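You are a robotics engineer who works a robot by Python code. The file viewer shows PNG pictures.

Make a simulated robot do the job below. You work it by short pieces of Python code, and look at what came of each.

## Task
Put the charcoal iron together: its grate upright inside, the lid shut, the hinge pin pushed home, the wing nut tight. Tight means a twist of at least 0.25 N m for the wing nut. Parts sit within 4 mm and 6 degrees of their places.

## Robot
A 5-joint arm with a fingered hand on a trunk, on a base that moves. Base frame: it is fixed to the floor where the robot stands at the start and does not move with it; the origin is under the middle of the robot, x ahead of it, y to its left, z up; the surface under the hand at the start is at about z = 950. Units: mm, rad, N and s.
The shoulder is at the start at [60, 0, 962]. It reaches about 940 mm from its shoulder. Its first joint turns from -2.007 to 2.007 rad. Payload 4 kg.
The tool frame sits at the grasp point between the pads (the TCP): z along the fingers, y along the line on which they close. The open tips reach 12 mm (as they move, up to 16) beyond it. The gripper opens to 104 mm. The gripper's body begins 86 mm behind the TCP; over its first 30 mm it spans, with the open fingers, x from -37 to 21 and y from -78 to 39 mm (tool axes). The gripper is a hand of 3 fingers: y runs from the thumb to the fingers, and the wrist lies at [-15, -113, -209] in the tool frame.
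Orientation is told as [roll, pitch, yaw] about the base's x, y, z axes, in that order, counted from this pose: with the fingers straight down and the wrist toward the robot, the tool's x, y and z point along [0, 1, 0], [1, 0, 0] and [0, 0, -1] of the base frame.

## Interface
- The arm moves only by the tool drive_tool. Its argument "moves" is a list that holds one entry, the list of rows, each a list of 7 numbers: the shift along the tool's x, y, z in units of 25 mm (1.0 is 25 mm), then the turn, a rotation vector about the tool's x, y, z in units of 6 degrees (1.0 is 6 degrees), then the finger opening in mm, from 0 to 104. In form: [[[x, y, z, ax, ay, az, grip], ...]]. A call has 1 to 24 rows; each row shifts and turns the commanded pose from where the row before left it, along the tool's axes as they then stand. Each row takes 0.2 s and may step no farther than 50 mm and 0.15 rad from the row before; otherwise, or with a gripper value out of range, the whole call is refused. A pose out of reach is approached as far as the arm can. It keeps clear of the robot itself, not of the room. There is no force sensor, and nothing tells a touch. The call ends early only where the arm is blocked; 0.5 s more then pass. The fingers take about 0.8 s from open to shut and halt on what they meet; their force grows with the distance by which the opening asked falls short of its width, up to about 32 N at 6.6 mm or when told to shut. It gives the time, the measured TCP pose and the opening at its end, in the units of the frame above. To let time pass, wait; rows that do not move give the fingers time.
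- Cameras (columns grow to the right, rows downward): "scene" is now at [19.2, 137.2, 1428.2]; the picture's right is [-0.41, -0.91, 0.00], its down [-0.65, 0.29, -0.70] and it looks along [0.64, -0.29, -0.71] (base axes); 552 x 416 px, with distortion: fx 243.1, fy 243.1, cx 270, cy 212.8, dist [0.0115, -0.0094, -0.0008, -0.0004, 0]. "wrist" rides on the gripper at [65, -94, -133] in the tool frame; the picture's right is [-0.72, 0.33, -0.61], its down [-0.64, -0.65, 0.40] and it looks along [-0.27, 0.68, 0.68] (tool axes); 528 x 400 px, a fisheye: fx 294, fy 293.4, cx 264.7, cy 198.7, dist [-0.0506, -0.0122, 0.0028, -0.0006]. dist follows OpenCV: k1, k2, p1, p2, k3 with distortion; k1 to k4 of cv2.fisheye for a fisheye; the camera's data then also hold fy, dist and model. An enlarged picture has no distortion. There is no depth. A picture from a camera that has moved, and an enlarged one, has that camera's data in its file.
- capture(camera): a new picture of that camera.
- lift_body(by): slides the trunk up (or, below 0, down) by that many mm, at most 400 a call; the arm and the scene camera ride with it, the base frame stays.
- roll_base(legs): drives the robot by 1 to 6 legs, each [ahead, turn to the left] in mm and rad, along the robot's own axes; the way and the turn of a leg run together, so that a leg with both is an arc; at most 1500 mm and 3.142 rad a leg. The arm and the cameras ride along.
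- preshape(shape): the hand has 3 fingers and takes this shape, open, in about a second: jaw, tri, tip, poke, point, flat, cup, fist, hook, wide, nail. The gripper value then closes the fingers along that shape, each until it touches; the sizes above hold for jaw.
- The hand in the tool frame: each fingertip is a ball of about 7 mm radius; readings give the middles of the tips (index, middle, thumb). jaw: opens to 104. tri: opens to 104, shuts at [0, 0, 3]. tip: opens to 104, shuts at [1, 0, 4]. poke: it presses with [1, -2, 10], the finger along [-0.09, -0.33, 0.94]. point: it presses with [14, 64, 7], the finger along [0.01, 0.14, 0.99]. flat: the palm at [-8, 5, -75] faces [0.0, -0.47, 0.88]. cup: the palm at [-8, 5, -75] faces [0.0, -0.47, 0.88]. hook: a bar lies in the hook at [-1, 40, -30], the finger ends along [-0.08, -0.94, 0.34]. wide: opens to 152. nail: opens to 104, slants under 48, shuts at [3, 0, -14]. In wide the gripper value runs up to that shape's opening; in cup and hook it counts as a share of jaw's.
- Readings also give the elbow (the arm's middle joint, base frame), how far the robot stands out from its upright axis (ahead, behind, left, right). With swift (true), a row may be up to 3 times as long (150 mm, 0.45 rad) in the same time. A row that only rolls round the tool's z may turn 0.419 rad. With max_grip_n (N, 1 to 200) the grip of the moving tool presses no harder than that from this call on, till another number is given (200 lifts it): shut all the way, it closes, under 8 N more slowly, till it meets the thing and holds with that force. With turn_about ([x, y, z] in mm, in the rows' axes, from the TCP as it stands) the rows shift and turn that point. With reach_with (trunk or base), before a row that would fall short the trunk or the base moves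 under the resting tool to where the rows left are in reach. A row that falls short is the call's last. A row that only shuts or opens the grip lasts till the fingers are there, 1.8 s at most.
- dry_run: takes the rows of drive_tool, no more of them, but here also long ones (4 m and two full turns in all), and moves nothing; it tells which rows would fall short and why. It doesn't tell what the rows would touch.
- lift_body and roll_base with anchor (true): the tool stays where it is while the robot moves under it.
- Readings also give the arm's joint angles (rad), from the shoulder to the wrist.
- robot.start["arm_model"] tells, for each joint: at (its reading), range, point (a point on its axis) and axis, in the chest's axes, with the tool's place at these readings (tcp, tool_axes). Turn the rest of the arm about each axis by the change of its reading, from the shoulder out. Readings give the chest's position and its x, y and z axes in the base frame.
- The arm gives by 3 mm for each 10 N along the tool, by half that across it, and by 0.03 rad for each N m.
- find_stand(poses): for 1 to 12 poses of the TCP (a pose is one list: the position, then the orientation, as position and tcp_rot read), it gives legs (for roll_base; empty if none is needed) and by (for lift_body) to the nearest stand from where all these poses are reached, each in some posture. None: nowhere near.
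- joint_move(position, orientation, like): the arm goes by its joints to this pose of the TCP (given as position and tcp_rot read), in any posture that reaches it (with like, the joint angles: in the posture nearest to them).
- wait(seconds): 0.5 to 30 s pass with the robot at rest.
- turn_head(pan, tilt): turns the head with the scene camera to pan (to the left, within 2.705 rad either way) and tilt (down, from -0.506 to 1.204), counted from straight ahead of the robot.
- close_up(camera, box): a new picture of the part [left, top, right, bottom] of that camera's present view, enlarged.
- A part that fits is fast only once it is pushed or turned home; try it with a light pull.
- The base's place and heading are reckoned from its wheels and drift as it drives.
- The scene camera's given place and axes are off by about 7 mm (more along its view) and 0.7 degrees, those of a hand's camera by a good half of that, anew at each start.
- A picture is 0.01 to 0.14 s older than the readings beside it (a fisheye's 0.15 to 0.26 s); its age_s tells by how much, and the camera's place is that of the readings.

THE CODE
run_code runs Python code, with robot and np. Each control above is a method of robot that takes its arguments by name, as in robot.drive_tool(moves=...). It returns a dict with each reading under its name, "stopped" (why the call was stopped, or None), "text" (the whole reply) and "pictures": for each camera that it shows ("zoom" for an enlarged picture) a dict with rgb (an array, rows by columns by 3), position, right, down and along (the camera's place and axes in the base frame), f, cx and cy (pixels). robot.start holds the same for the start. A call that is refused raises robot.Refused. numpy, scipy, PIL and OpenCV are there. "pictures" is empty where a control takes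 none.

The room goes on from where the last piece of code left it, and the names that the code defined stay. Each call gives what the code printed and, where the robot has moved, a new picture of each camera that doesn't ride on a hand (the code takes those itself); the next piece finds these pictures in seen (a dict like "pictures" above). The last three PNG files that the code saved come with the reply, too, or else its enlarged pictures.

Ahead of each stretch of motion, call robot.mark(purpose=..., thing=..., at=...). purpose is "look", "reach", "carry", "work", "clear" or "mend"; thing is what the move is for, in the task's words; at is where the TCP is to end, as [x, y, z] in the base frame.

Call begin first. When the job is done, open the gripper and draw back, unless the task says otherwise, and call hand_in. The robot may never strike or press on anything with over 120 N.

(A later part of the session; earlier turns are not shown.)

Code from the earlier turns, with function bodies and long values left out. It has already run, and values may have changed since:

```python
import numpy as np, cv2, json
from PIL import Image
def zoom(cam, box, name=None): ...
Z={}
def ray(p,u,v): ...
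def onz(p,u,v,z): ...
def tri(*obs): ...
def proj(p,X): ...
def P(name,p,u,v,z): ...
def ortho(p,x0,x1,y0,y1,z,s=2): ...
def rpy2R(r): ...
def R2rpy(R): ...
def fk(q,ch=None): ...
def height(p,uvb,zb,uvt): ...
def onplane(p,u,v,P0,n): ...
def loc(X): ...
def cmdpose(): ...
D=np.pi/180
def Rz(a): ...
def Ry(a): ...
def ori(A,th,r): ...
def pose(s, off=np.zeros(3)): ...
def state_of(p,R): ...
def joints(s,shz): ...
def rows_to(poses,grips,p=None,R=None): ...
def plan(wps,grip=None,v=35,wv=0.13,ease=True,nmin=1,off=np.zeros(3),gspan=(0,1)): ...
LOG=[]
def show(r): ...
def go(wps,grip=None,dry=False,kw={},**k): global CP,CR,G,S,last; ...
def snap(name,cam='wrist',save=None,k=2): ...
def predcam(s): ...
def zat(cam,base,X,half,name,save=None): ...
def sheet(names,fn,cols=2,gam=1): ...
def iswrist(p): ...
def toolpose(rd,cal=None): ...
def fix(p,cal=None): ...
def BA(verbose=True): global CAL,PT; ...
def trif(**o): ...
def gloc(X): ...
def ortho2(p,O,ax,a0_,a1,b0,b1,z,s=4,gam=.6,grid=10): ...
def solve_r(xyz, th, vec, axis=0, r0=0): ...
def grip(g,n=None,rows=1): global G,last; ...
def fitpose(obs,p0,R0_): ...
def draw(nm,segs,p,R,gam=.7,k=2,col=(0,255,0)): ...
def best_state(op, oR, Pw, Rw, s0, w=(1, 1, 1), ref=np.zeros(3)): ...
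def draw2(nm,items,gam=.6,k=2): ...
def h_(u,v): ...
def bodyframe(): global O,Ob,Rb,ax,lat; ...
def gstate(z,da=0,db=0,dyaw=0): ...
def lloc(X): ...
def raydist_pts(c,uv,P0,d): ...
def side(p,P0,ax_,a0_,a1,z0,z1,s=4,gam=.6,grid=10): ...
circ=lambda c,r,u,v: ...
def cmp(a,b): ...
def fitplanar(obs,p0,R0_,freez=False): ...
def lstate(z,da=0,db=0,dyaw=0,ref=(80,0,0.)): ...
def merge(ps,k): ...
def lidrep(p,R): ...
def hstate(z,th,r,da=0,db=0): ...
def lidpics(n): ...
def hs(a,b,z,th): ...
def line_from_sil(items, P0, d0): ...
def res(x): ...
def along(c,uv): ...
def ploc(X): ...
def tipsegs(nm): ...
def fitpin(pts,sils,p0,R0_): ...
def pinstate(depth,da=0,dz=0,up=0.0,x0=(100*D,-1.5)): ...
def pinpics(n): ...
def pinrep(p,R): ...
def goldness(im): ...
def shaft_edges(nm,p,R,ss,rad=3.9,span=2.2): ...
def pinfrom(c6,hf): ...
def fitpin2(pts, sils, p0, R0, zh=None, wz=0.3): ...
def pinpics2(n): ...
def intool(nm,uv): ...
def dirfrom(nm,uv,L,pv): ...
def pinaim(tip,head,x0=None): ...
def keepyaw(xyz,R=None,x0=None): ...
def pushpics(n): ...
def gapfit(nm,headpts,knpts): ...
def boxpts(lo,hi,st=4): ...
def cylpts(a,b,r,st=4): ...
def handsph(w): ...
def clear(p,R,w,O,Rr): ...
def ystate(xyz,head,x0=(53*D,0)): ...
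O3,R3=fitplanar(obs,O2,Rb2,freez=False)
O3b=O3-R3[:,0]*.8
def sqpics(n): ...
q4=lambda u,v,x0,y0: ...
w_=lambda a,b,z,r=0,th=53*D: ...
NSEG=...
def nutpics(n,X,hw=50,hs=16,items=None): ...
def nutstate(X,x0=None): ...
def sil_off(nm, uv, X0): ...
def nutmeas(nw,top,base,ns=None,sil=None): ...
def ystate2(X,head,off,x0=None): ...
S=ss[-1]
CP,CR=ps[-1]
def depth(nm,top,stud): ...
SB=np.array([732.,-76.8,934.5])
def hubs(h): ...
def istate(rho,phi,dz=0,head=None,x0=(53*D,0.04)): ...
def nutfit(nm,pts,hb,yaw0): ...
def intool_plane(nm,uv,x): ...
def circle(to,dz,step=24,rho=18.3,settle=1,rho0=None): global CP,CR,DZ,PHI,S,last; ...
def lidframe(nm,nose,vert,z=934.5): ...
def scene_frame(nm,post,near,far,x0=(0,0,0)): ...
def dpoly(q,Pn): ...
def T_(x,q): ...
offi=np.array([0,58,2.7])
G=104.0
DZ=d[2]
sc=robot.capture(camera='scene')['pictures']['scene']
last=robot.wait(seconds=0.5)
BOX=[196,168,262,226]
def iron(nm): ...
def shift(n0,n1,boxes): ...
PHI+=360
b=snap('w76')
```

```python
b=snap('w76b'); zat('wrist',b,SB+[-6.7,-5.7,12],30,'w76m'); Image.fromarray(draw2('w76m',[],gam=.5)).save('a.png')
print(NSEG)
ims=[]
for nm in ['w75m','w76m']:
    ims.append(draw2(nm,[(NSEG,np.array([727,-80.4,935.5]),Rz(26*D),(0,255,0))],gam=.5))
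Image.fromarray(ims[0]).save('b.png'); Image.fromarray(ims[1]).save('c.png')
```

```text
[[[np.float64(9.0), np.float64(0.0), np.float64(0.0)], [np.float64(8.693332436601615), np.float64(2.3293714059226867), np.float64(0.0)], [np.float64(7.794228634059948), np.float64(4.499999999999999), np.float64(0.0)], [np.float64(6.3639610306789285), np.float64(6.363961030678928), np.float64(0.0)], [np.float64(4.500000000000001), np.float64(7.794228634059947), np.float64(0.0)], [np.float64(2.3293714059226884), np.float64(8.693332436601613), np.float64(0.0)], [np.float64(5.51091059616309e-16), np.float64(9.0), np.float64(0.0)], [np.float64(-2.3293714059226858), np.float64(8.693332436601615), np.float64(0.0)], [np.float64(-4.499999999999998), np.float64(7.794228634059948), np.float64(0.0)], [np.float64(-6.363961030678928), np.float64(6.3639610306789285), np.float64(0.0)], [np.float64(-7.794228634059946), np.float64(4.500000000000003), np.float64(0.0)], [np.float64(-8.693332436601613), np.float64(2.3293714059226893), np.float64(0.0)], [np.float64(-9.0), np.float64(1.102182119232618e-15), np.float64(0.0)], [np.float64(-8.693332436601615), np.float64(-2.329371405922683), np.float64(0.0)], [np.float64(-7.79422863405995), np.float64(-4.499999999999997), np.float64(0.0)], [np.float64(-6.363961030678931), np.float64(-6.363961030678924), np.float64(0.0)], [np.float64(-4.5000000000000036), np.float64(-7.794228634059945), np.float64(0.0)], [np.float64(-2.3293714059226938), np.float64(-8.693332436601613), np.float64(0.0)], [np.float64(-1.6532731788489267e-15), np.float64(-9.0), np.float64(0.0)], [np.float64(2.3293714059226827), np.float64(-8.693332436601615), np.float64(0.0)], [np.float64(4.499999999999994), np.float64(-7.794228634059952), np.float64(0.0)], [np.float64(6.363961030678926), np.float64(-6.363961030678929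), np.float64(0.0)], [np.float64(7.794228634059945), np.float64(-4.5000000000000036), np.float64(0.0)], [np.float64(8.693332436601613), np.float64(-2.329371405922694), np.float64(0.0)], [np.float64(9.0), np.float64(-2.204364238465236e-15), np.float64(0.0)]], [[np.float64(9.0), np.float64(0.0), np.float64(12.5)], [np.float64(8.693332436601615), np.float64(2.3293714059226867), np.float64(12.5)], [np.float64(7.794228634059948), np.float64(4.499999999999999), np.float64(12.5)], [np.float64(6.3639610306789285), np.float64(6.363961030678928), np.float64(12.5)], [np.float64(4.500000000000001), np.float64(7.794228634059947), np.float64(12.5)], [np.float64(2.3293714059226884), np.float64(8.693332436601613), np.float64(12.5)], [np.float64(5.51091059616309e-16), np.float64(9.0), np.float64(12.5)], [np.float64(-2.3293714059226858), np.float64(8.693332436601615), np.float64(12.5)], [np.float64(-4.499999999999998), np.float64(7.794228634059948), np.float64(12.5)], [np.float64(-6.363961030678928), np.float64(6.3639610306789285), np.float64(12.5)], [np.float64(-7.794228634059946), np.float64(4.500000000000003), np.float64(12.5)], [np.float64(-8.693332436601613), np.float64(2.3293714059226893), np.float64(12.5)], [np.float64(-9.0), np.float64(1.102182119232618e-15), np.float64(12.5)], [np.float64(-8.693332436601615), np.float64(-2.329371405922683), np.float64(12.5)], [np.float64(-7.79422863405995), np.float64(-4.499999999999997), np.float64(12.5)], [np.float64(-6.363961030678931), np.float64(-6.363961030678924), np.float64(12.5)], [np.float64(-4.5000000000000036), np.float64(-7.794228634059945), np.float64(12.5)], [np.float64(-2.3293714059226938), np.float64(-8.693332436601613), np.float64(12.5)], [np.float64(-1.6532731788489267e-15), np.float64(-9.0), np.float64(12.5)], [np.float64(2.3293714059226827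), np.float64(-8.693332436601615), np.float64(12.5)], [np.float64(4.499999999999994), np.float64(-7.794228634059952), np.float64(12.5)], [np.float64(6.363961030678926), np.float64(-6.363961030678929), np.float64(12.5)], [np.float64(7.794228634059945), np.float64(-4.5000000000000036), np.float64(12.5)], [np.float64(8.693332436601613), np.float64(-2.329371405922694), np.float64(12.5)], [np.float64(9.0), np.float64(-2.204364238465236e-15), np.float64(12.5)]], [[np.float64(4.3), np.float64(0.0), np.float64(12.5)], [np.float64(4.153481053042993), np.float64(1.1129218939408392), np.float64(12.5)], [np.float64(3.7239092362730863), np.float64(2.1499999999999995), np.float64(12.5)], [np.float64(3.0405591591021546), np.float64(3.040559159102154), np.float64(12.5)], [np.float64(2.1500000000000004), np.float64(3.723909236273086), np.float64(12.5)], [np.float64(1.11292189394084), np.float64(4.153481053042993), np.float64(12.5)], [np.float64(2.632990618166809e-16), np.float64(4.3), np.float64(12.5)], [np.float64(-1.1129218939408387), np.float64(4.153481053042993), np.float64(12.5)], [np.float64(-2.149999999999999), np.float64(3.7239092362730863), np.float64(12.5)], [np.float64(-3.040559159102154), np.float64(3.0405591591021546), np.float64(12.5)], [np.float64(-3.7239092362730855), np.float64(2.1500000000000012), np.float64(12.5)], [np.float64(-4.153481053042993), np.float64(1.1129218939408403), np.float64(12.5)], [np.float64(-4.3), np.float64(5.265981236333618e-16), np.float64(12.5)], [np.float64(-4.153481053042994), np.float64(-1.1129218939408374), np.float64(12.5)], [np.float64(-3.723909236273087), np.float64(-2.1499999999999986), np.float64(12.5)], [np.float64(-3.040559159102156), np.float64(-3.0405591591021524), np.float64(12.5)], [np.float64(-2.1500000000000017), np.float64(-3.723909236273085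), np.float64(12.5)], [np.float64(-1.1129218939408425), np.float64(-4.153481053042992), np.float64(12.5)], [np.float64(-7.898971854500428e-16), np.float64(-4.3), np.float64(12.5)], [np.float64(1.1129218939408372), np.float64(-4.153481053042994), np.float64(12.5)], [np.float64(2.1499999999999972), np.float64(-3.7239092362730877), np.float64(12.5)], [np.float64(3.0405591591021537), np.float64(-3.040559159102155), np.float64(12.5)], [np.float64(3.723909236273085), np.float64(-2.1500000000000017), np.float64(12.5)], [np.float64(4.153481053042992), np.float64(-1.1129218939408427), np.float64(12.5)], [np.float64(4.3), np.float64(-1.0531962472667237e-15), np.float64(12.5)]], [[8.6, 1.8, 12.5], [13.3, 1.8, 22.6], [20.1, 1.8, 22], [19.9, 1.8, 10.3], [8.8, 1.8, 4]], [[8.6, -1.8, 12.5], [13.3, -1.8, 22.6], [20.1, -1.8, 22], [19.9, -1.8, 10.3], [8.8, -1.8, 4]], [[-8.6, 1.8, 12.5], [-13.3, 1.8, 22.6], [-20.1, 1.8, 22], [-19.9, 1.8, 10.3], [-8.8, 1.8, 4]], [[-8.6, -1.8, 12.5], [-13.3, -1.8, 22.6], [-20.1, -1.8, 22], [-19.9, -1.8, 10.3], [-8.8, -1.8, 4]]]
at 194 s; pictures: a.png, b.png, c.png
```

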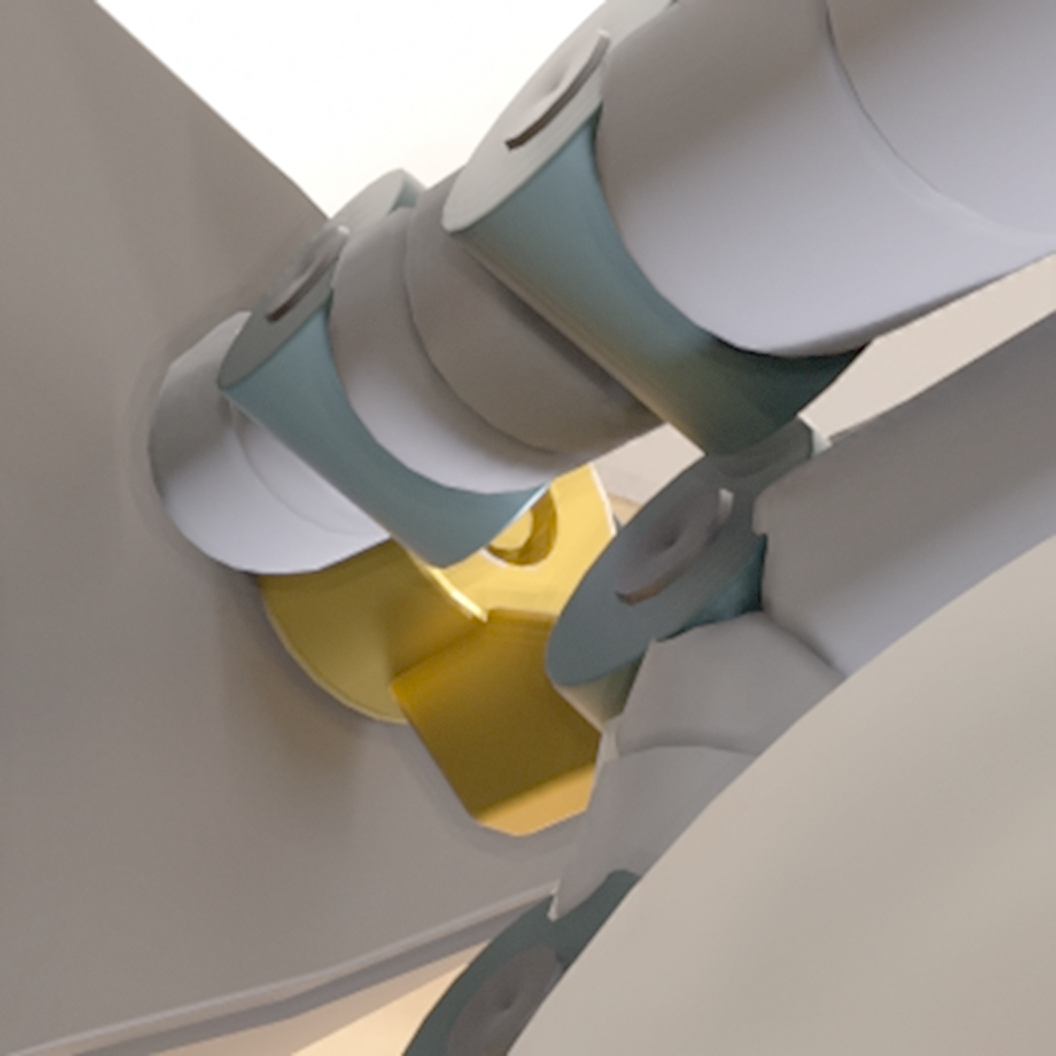

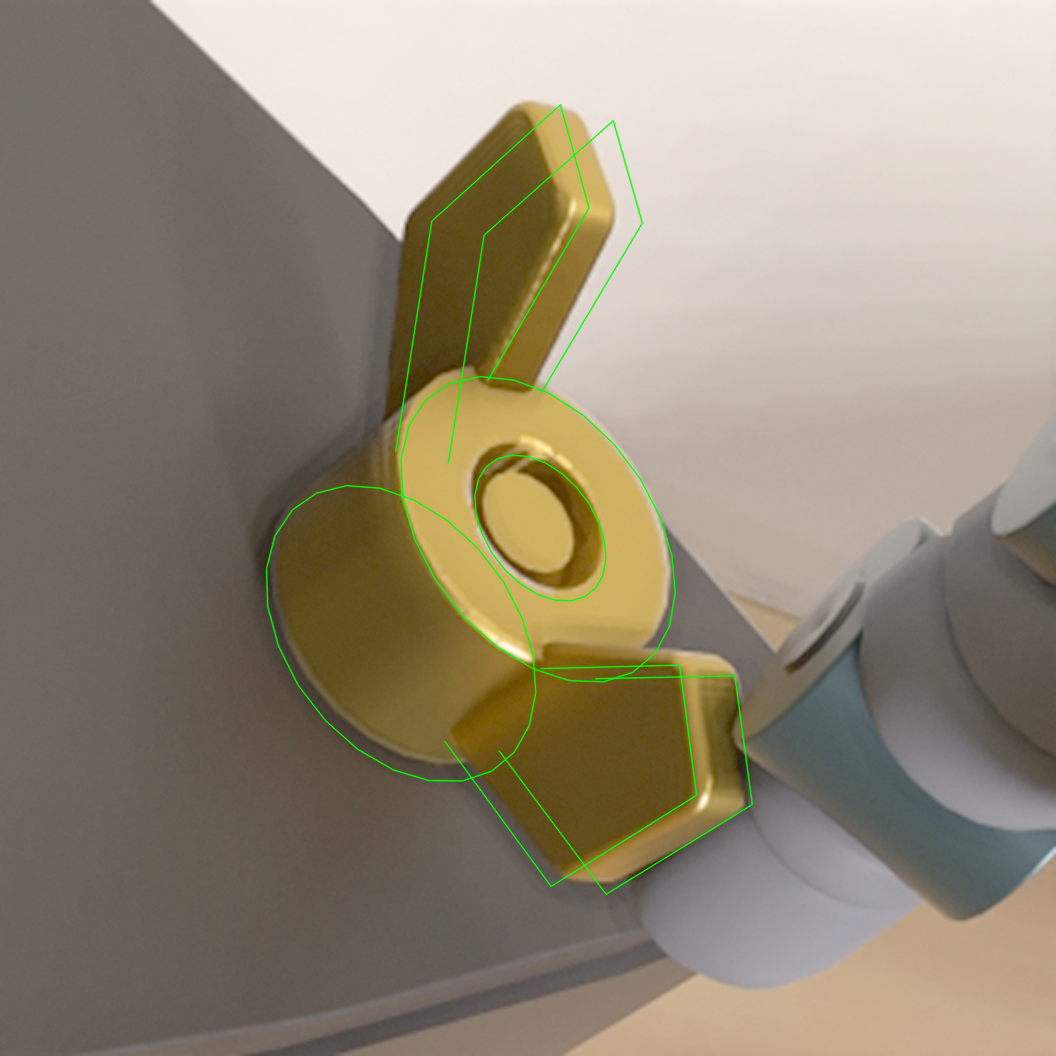

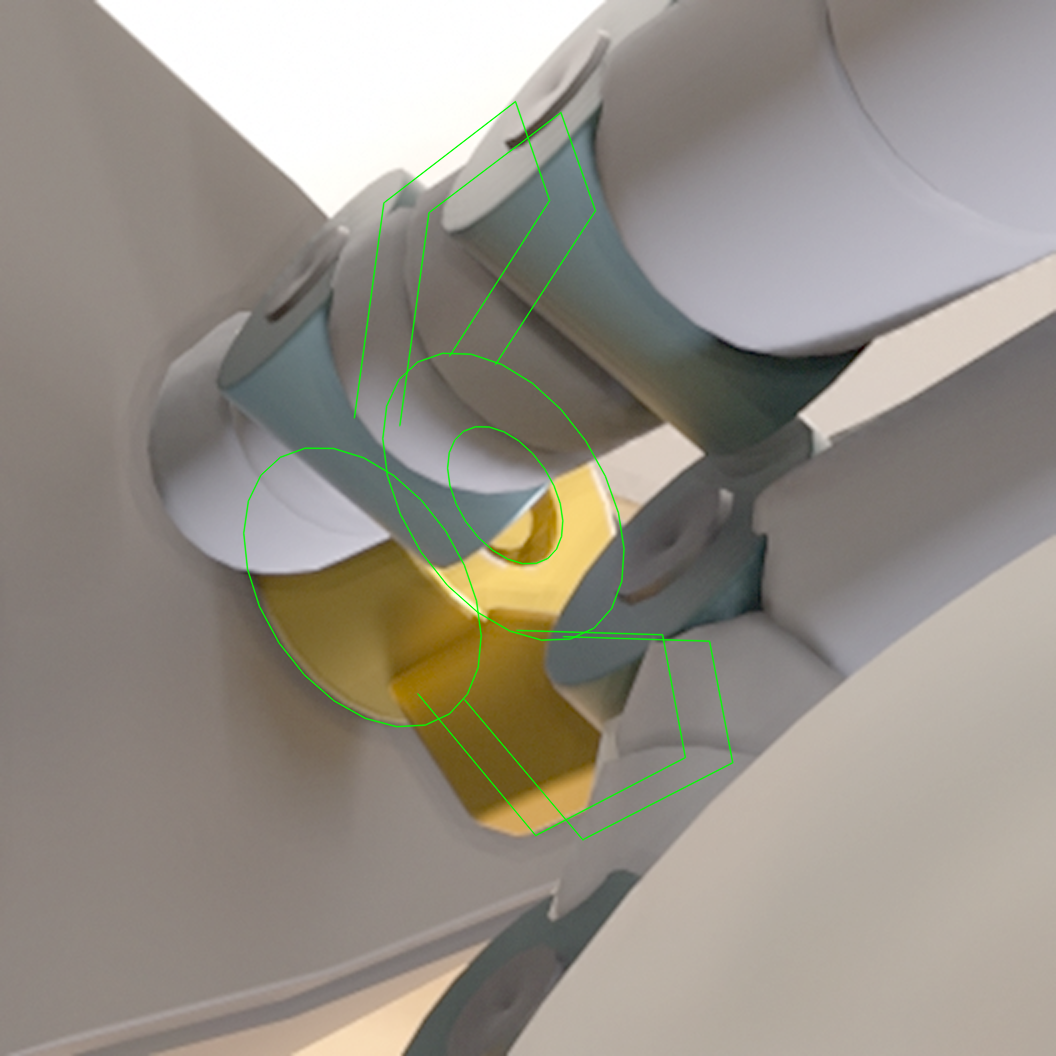

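```python
PHI+=360
circle(-92,-5.0,step=17,rho=17.5,settle=2)
iron('i2')
BX={'vents':(290,255,370,320),'post':(262,135,305,175),'pin':(70,285,130,340),'table':(470,65,530,110)}
print(shift('i0','i2',BX))
b=snap('w77'); zat('wrist',b,SB+[-4.7,-3.7,10],30,'w77m'); Image.fromarray(draw2('w77m',[],gam=.5)).save('a.png')
Image.fromarray(draw2('i2',[],gam=.5)).save('b.png')
```

```text
15
stopped None t 197.5 pos [670.4, -86.9, 952.6] rot [0.006, -0.005, -0.175] w 91.9 chest [-0.2, 0.6, 1062.1] q [0.166, 0.497, 0.0, 1.712, 0.0, 0.281, 0.009]
  err [0.9 0.9 1. ] [-0.    -0.005  0.   ] tips [[-2.1, 58.7, 1.1], [-9.1, -4.8, -47.1], [0.6, -58.7, 1.4]]
{'vents': (-0.4, 0.2, 1.0), 'post': (-0.2, 0.2, 0.99), 'pin': (-0.4, 0.2, 1.0), 'table': (-3.8, -2.4, 0.94)}
at 199 s; pictures: scene, a.png, b.png
```

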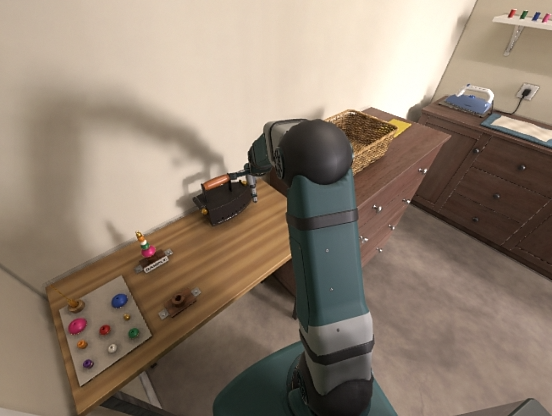

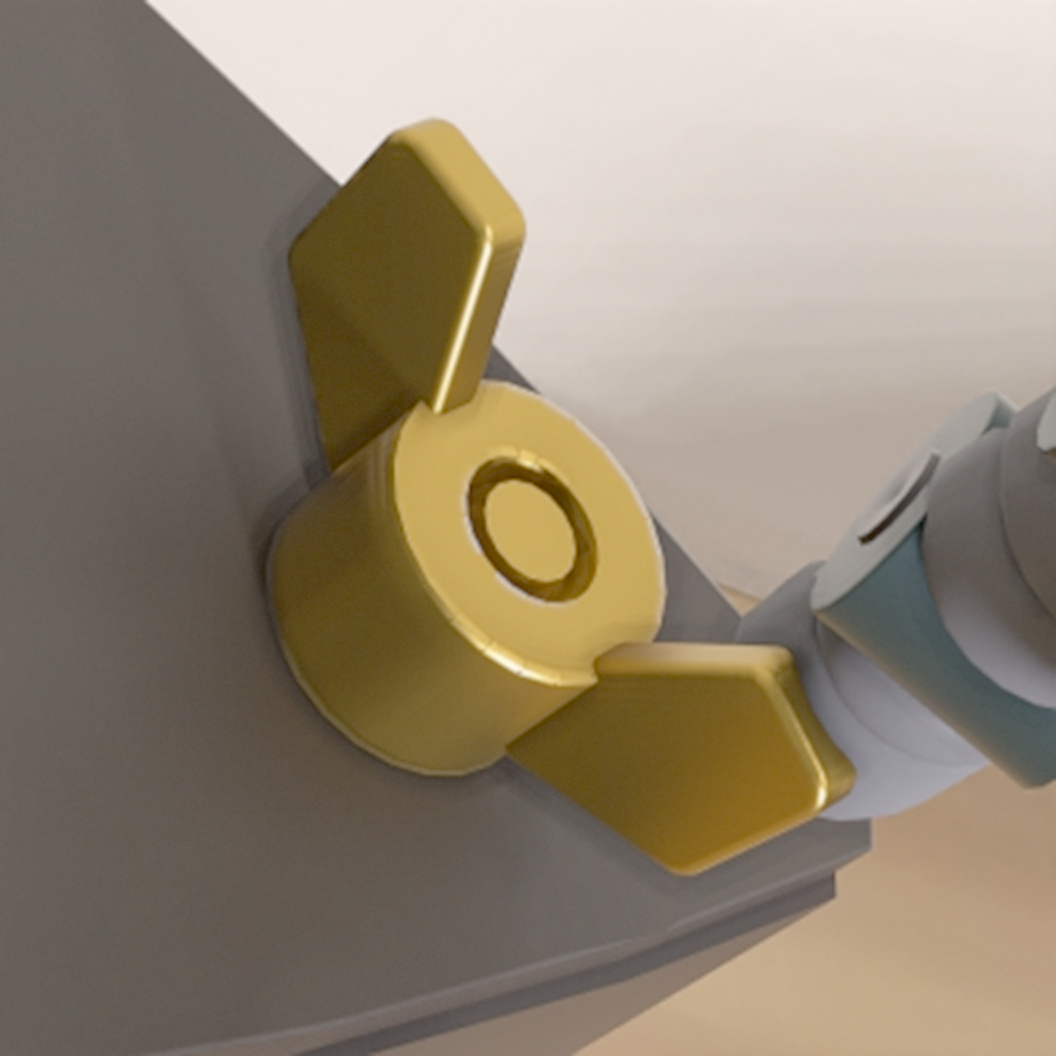

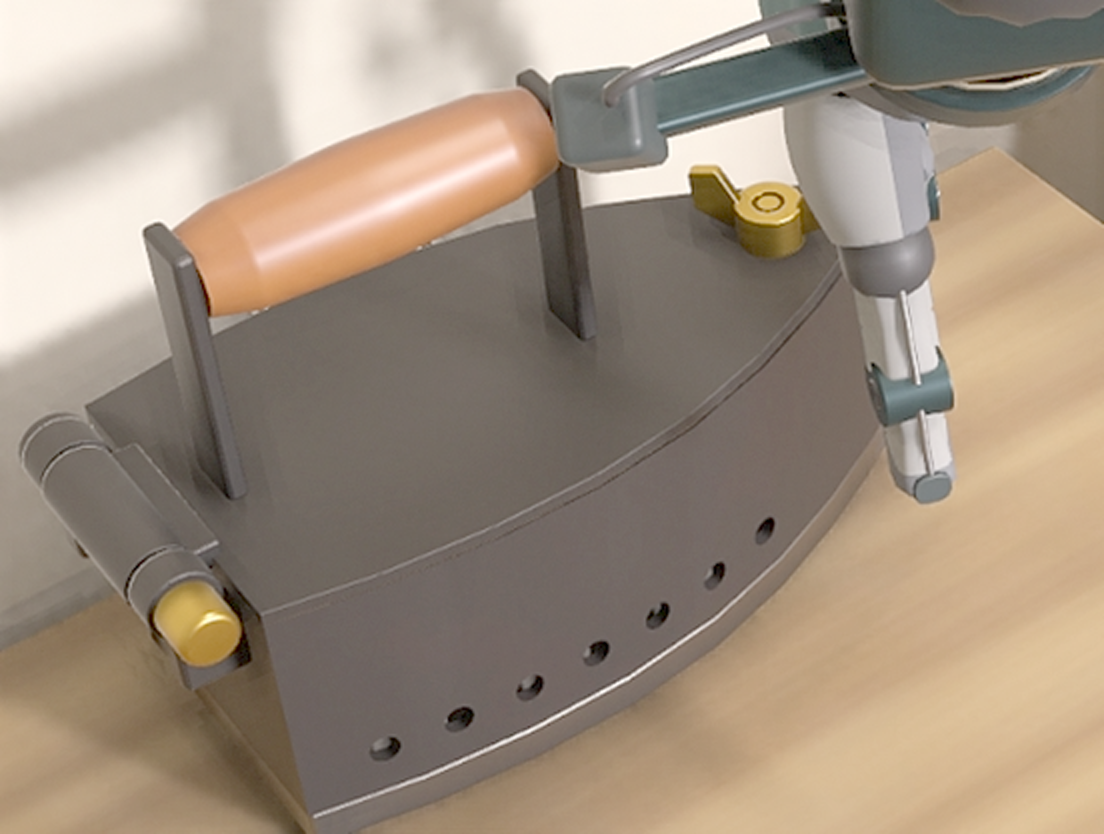

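```python
def seg(to,n,dz=-5.0,rho=17.3,step=15):
    circle(to,dz,step=step,rho=rho,settle=1)
    iron('i%d'%n); print(shift('i0','i%d'%n,BX))
    b=snap('w%d'%n); zat('wrist',b,SB+[-4.7,-3.7,10],40,'w%dm'%n); Image.fromarray(draw2('w%dm'%n,[],gam=.5)).save('a.png')
    Image.fromarray(draw2('i%d'%n,[],gam=.5)).save('b.png')
seg(-172,78)
```

```text
8
stopped None t 201.7 pos [649.2, -74.7, 951.5] rot [0.02, 0.01, -0.18] w 88.6 chest [-1.7, -0.6, 1061.0] q [0.152, 0.449, 0.0, 1.794, 0.0, 0.262, 0.033]
  err [-3.7 -1.9 -0.1] [ 0.002  0.01  -0.005] tips [[0.0, 54.8, 2.2], [-9.1, -4.8, -47.1], [0.6, -58.7, 1.4]]
{'vents': (-0.4, -0.2, 0.99), 'post': (-1.2, -0.6, 0.93), 'pin': (-0.2, -0.2, 1.0), 'table': (11.0, 8.4, 0.39)}
at 204 s; pictures: scene, a.png, b.png
```

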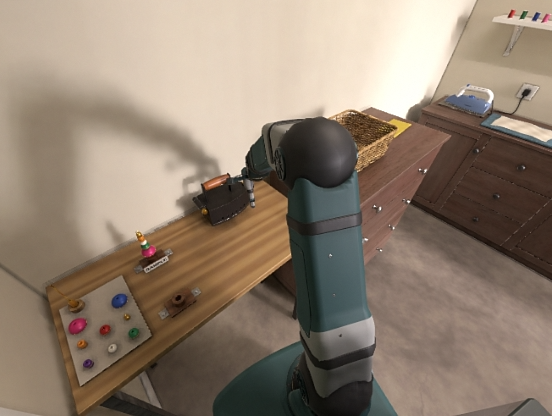

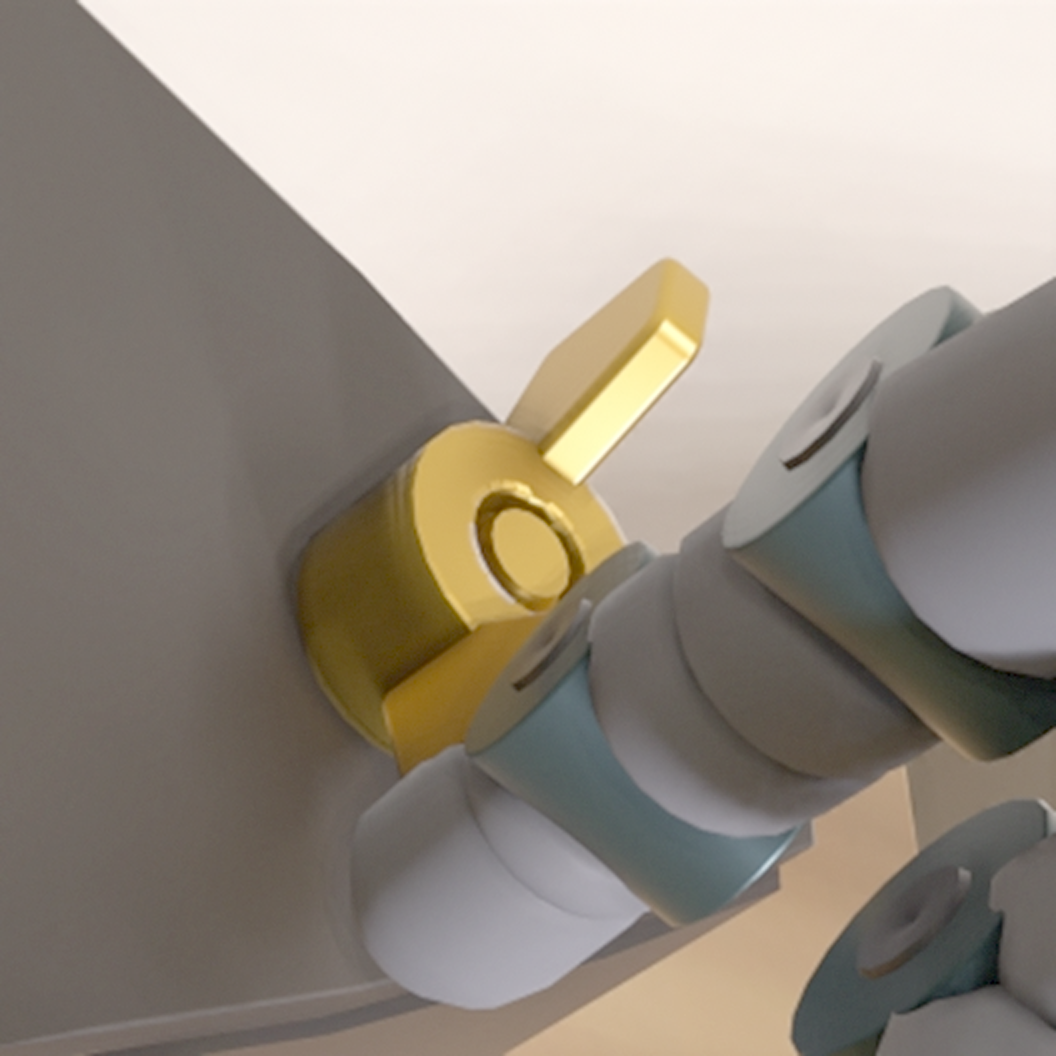

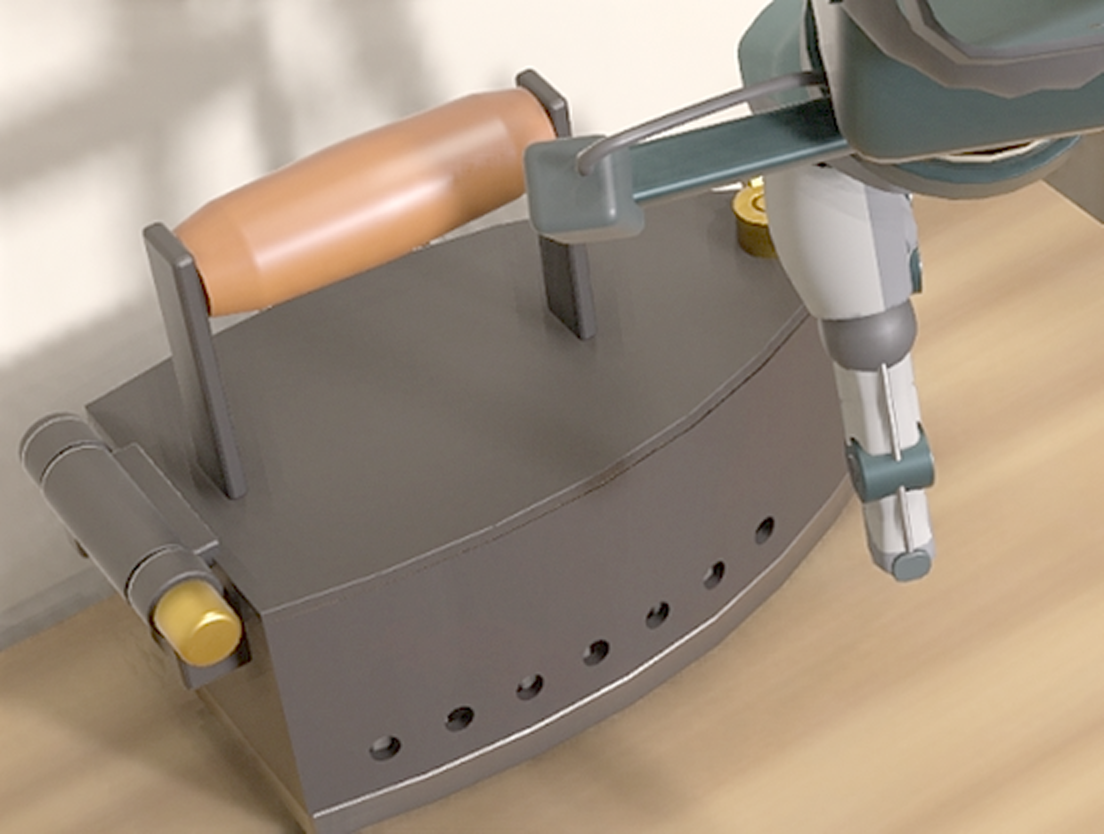

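```python
b=snap('w78b'); zat('wrist',b,SB+[-4.7,-3.7,10],40,'w78m')
pn,Rn=nutfit('w78m',[((0,0,12.4),(530,551)),((20,0,22),(688,272)),((13.3,0,22.6),(680,336)),((-8.8,-1.8,4),(385,700)),((-8.6,-1.8,12.4),(473,629))][:3]+[((-8.8,1.8,4),(385,700)),((-8.6,1.8,12.4),(473,629))],0.3,-10*D)
print(pn,np.degrees(np.arctan2(Rn[1,0],Rn[0,0])))
pt,Rt=toolpose(last); X=pt+Rt@np.array(last['fingertips'][0]); d=X-pn; print(X,np.hypot(*d[:2]),np.degrees(np.arctan2(d[1],d[0])),d[2], Rn.T@d)
Image.fromarray(draw2('w78m',[(NSEG,pn,Rn,(0,255,0)),tipsegs('w78m')],gam=.5)).save('a.png')
```

```text
res mm [-0.2  0.3  0.6 -0.5  0.2 -0.5 -0.3  0.1 -0.1  0.4] x [-6.828 -3.641  0.099  0.   ]
[725.172 -80.441 934.8  ] -4.351892698576702
[703.098 -84.463 948.753] 22.437170128174493 -169.6722734182358 13.95255909570551 [-21.705  -5.686  13.953]
at 205 s; pictures: a.png
```

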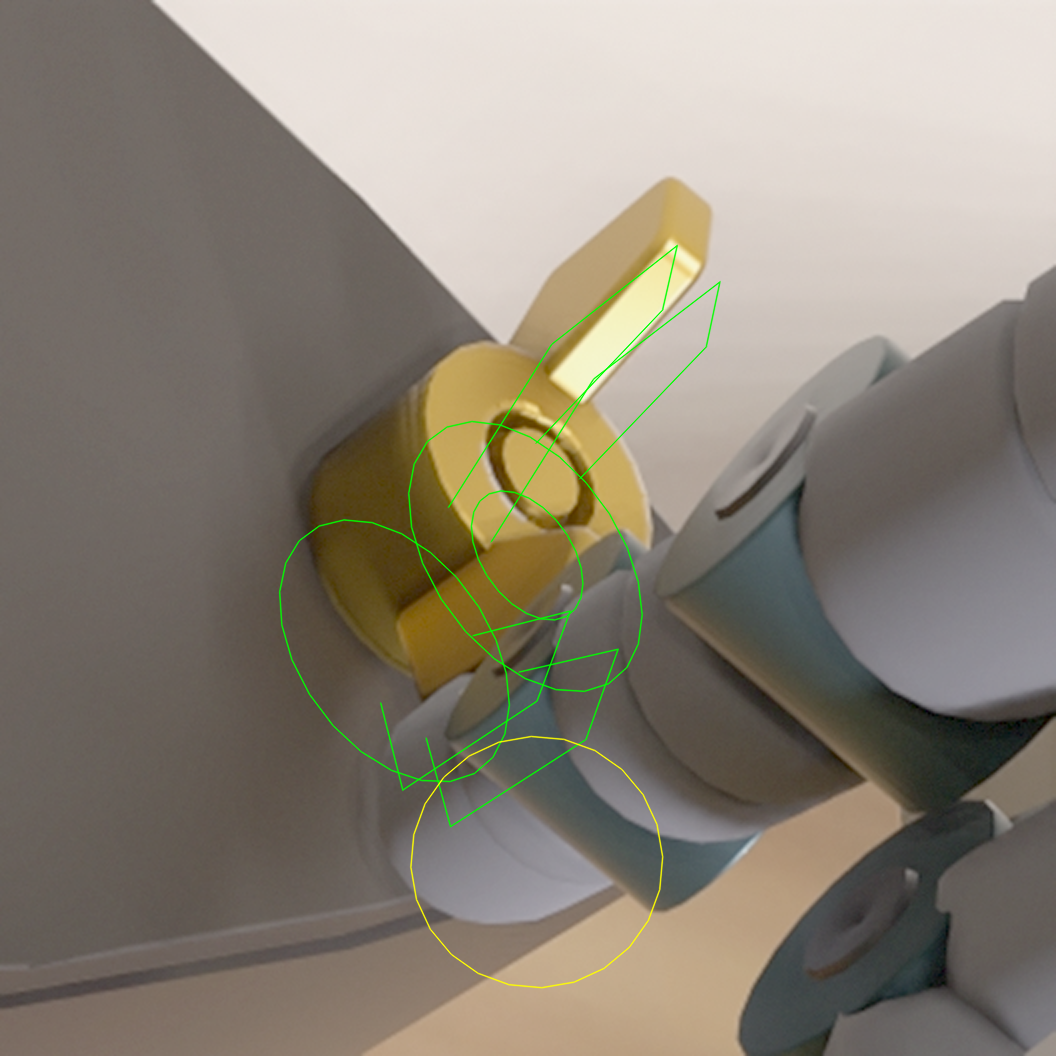

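```python
pn,Rn=nutfit('w78m',[((0,0,12.4),(540,470)),((20,0,22),(690,193)),((13.3,0,22.6),(686,255)),((-8.8,1.8,4),(397,620)),((-8.6,1.8,12.4),(487,548))],0.3,-10*D)
print(pn,np.degrees(np.arctan2(Rn[1,0],Rn[0,0])))
c=fix('w78m'); print(c['position'], Z['w78m']['position'], last['position'], pt+Rt@[65,-94,-133])
Image.fromarray(draw2('w78m',[(NSEG,pn,Rn,(0,255,0)),tipsegs('w78m')],gam=.5)).save('a.png')
```

```text
res mm [-0.2  0.3  0.6 -0.4  0.1 -0.4 -0.1  0.1 -0.1  0.4] x [-0.372 -3.088  0.12   0.   ]
[731.628 -79.888 934.8  ] -3.1263711364429345
[ 568.962    5.336 1085.393] [ 567.3    6.3 1086.5] [649.2, -74.7, 951.5] [ 569.203    3.208 1086.707]
at 205 s; pictures: a.png
```

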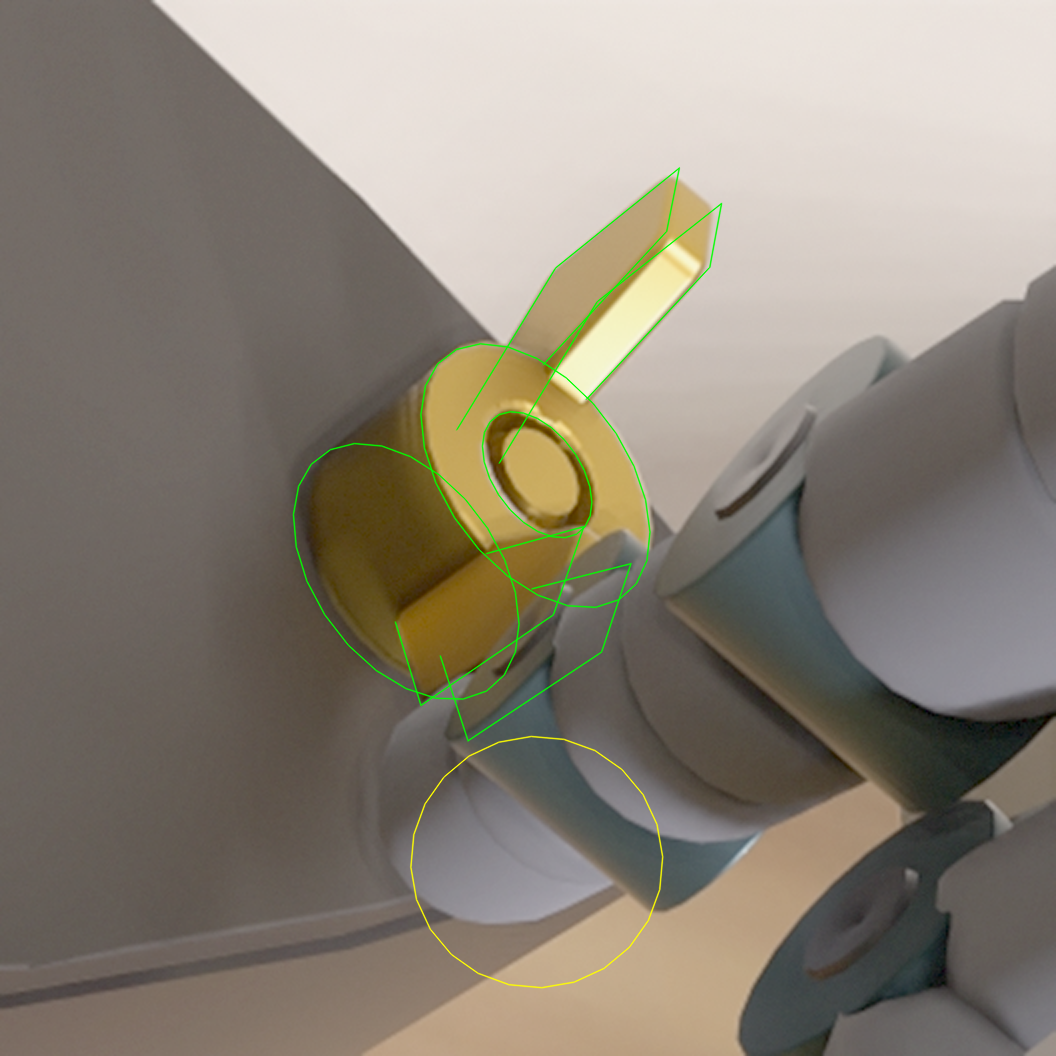

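```python
iron('i78b'); print(shift('i0','i78b',BX))
Image.fromarray(draw2('i78b',[],gam=.5)).save('b.png')
b=snap('w78c'); zat('wrist',b,SB+[-4.7,-3.7,10],70,'w78k'); Image.fromarray(draw2('w78k',[(NSEG,pn,Rn,(0,255,0))],gam=.5)).save('a.png')
```

```text
{'vents': (2.4, -6.4, 0.92), 'post': (-0.8, -4.6, 0.93), 'pin': (8.0, -1.2, 0.98), 'table': (11.2, 8.0, 0.38)}
at 205 s; pictures: b.png, a.png
```

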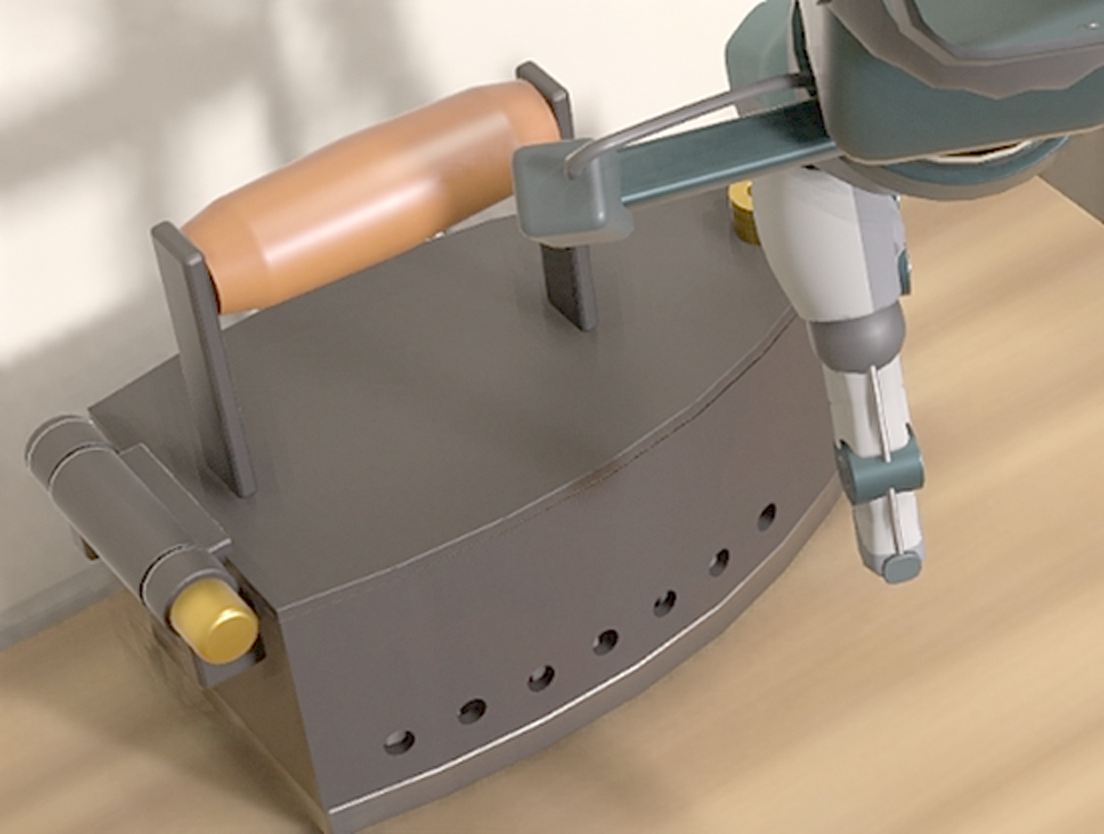

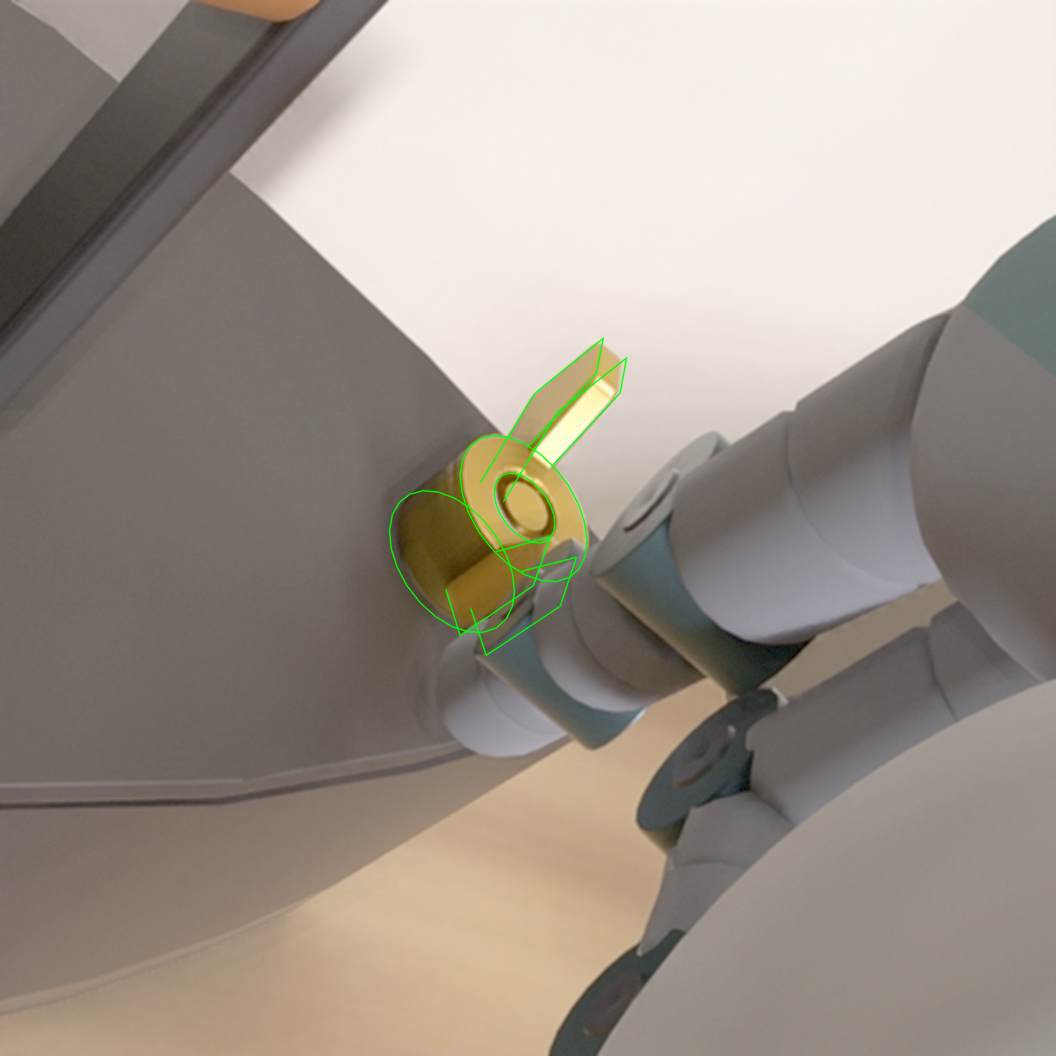

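```python
AXc=np.array([731.8,-80.3,953.9]); Z['i0']=Z['i78b']
BX={'vents':(290,255,370,320),'post':(262,135,305,175),'pin':(70,285,130,340)}
def path(pts,dz=-5.0,settle=1):
    global PHI,DZ,S,CP,CR,last
    ss=[istate(r,ph*D,dz) for r,ph in pts]
    robot.mark(purpose='work',thing='wing nut',at=[float(v) for v in ss[-1][:3]])
    ps=[pose(s)[:2] for s in ss+[ss[-1]]*settle]
    last=robot.drive_tool(moves=[rows_to(ps,[G]*len(ps))]); LOG.append(last)
    S=ss[-1]; CP,CR=ps[-1]; PHI=pts[-1][1]; DZ=dz; show(last)
def look(n,hw=40):
    iron('i%d'%n); print(shift('i0','i%d'%n,BX))
    b=snap('w%d'%n); zat('wrist',b,np.r_[AXc[:2],945],hw,'w%dm'%n); Image.fromarray(draw2('w%dm'%n,[],gam=.5)).save('a.png')
    Image.fromarray(draw2('i%d'%n,[],gam=.5)).save('b.png')
d=CP+CR@offi-AXc; print(np.hypot(*d[:2]),np.degrees(np.arctan2(d[1],d[0])))
path([(22.5,-163),(20,-152),(17.5,-148),(17,-154),(17,-166),(17,-178),(17,-190),(17,-198)],settle=3)
look(79)
```

```text
21.875846915619178 -173.4175253711694
stopped None t 207.8 pos [658.1, -64.7, 953.3] rot [0.029, 0.004, -0.177] w 89.2 chest [0.4, 0.9, 1062.1] q [0.138, 0.461, 0.0, 1.77, 0.0, 0.267, 0.049]
  err [-0.4  0.3  1.7] [ 0.     0.004 -0.002] tips [[1.8, 57.3, 1.9], [-9.1, -4.8, -47.1], [0.6, -58.7, 1.4]]
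{'vents': (1.4, -7.6, 0.86), 'post': (-1.6, -5.8, 0.98), 'pin': (8.8, -1.2, 0.97)}
at 208 s; pictures: scene, a.png, b.png
```

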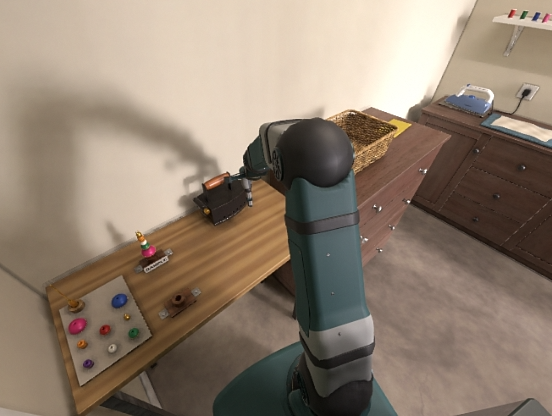

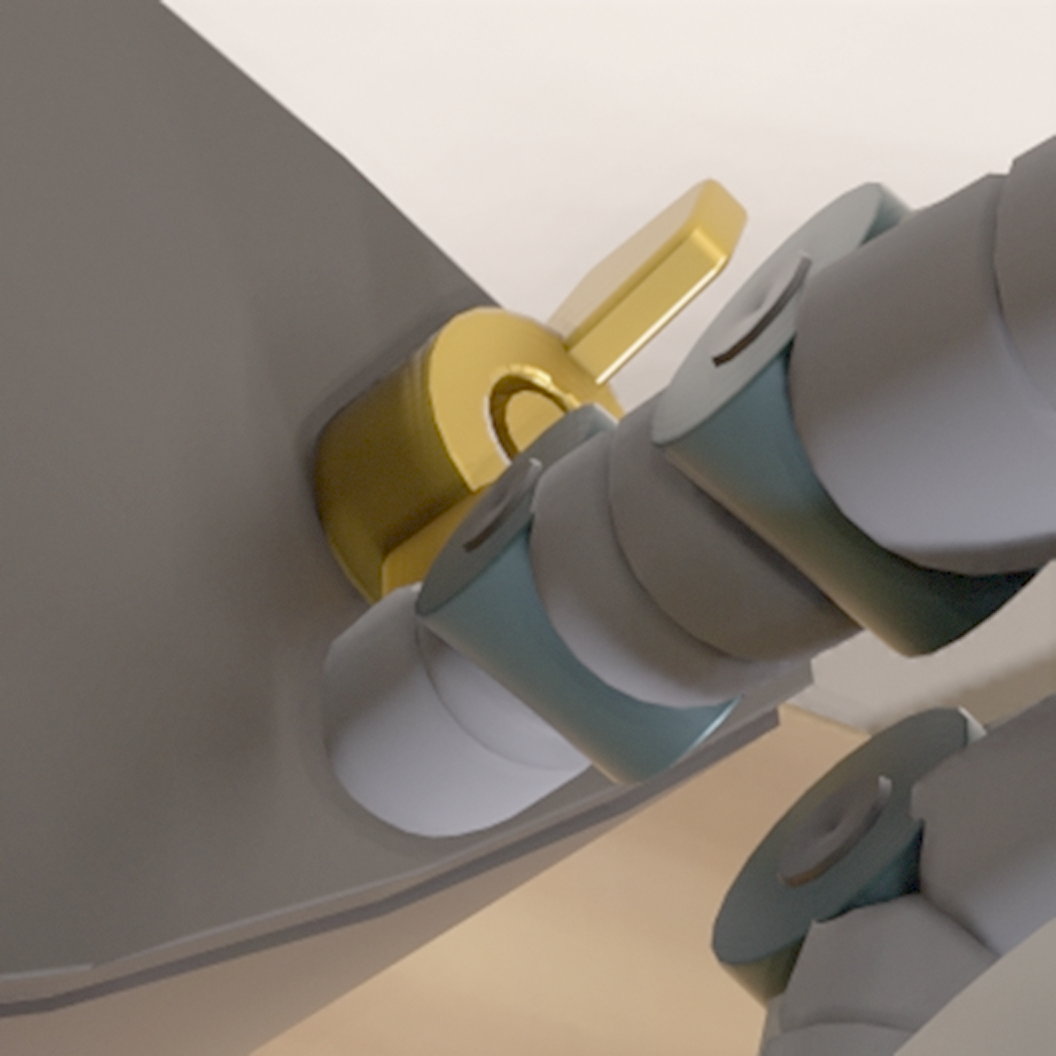

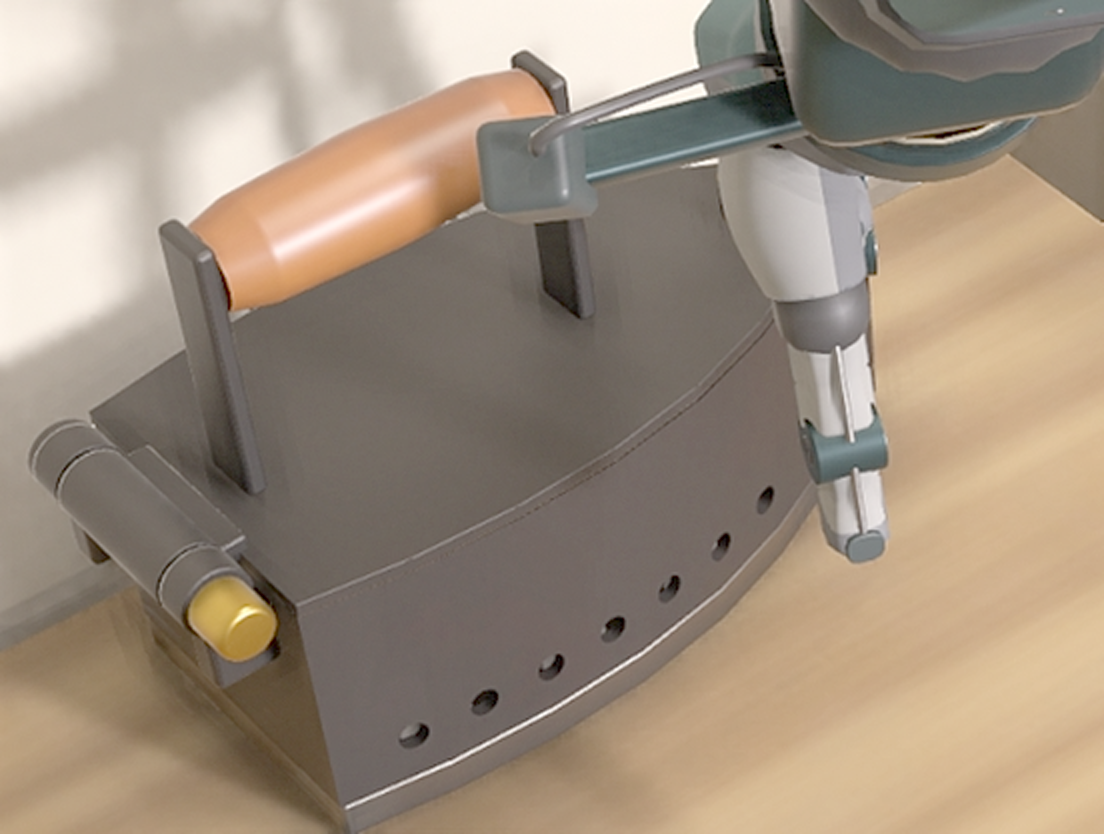

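```python
b=snap('w79b'); iron('i79b'); print(shift('i79','i79b',BX))
c=fix('i79b')
hn=onz(c,*h_(298,603),934.5); hf=onz(c,*h_(90,412),934.5); po=onz(c,*h_(585,318),934.5)
print(hn,hf,(hn+hf)/2,po,np.degrees(np.arctan2(*(hf-hn)[1::-1])))
c0=fix('i2'); hn0=onz(c0,*h_(262,611),934.5); hf0=onz(c0,*h_(87,406),934.5); po0=onz(c0,*h_(586,339),934.5); print(hn0,hf0,(hn0+hf0)/2,po0,np.degrees(np.arctan2(*(hf0-hn0)[1::-1])))
print(O3b,R3, (po0-O3b)@R3)
pn,Rn=nutfit('w79m',[((0,0,12.4),(541,428)),((20,0,22),(727,200)),((13.3,0,22.6),(714,250)),((-8.8,1.8,4),(383,562)),((-8.6,1.8,12.4),(474,489))],0.3,-10*D)
print(pn,np.degrees(np.arctan2(Rn[1,0],Rn[0,0])))
Image.fromarray(draw2('w79m',[(NSEG,pn,Rn,(0,255,0)),tipsegs('w79m')],gam=.5)).save('a.png')
Image.fromarray(draw2('i79b',[],gam=.5)).save('b.png')
```

```text
{'vents': (0.2, -0.2, 1.0), 'post': (0.0, 0.0, 1.0), 'pin': (0.0, 0.0, 1.0)}
[641.442  71.045 934.5  ] [729.194 101.656 934.5  ] [685.318  86.35  934.5  ] [715.275 -23.788 934.5  ] 19.23077132552289
[642.073  79.342 934.5  ] [731.647 101.612 934.5  ] [686.86   90.477 934.5  ] [706.981 -21.668 934.5  ] 13.961979879719275
[688.685  90.691 934.525] [[ 0.268  0.963  0.   ]
 [-0.963  0.268  0.   ]
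 [ 0.     0.     1.   ]] [113.15  -12.507  -0.025]
res mm [-0.2  0.6  0.9 -0.4  0.1 -0.5 -0.2 -0.  -0.3  0.3] x [ 7.232 -2.367 -0.088  0.   ]
[739.232 -79.167 934.8  ] -15.023773792880755
at 208 s; pictures: a.png, b.png
```

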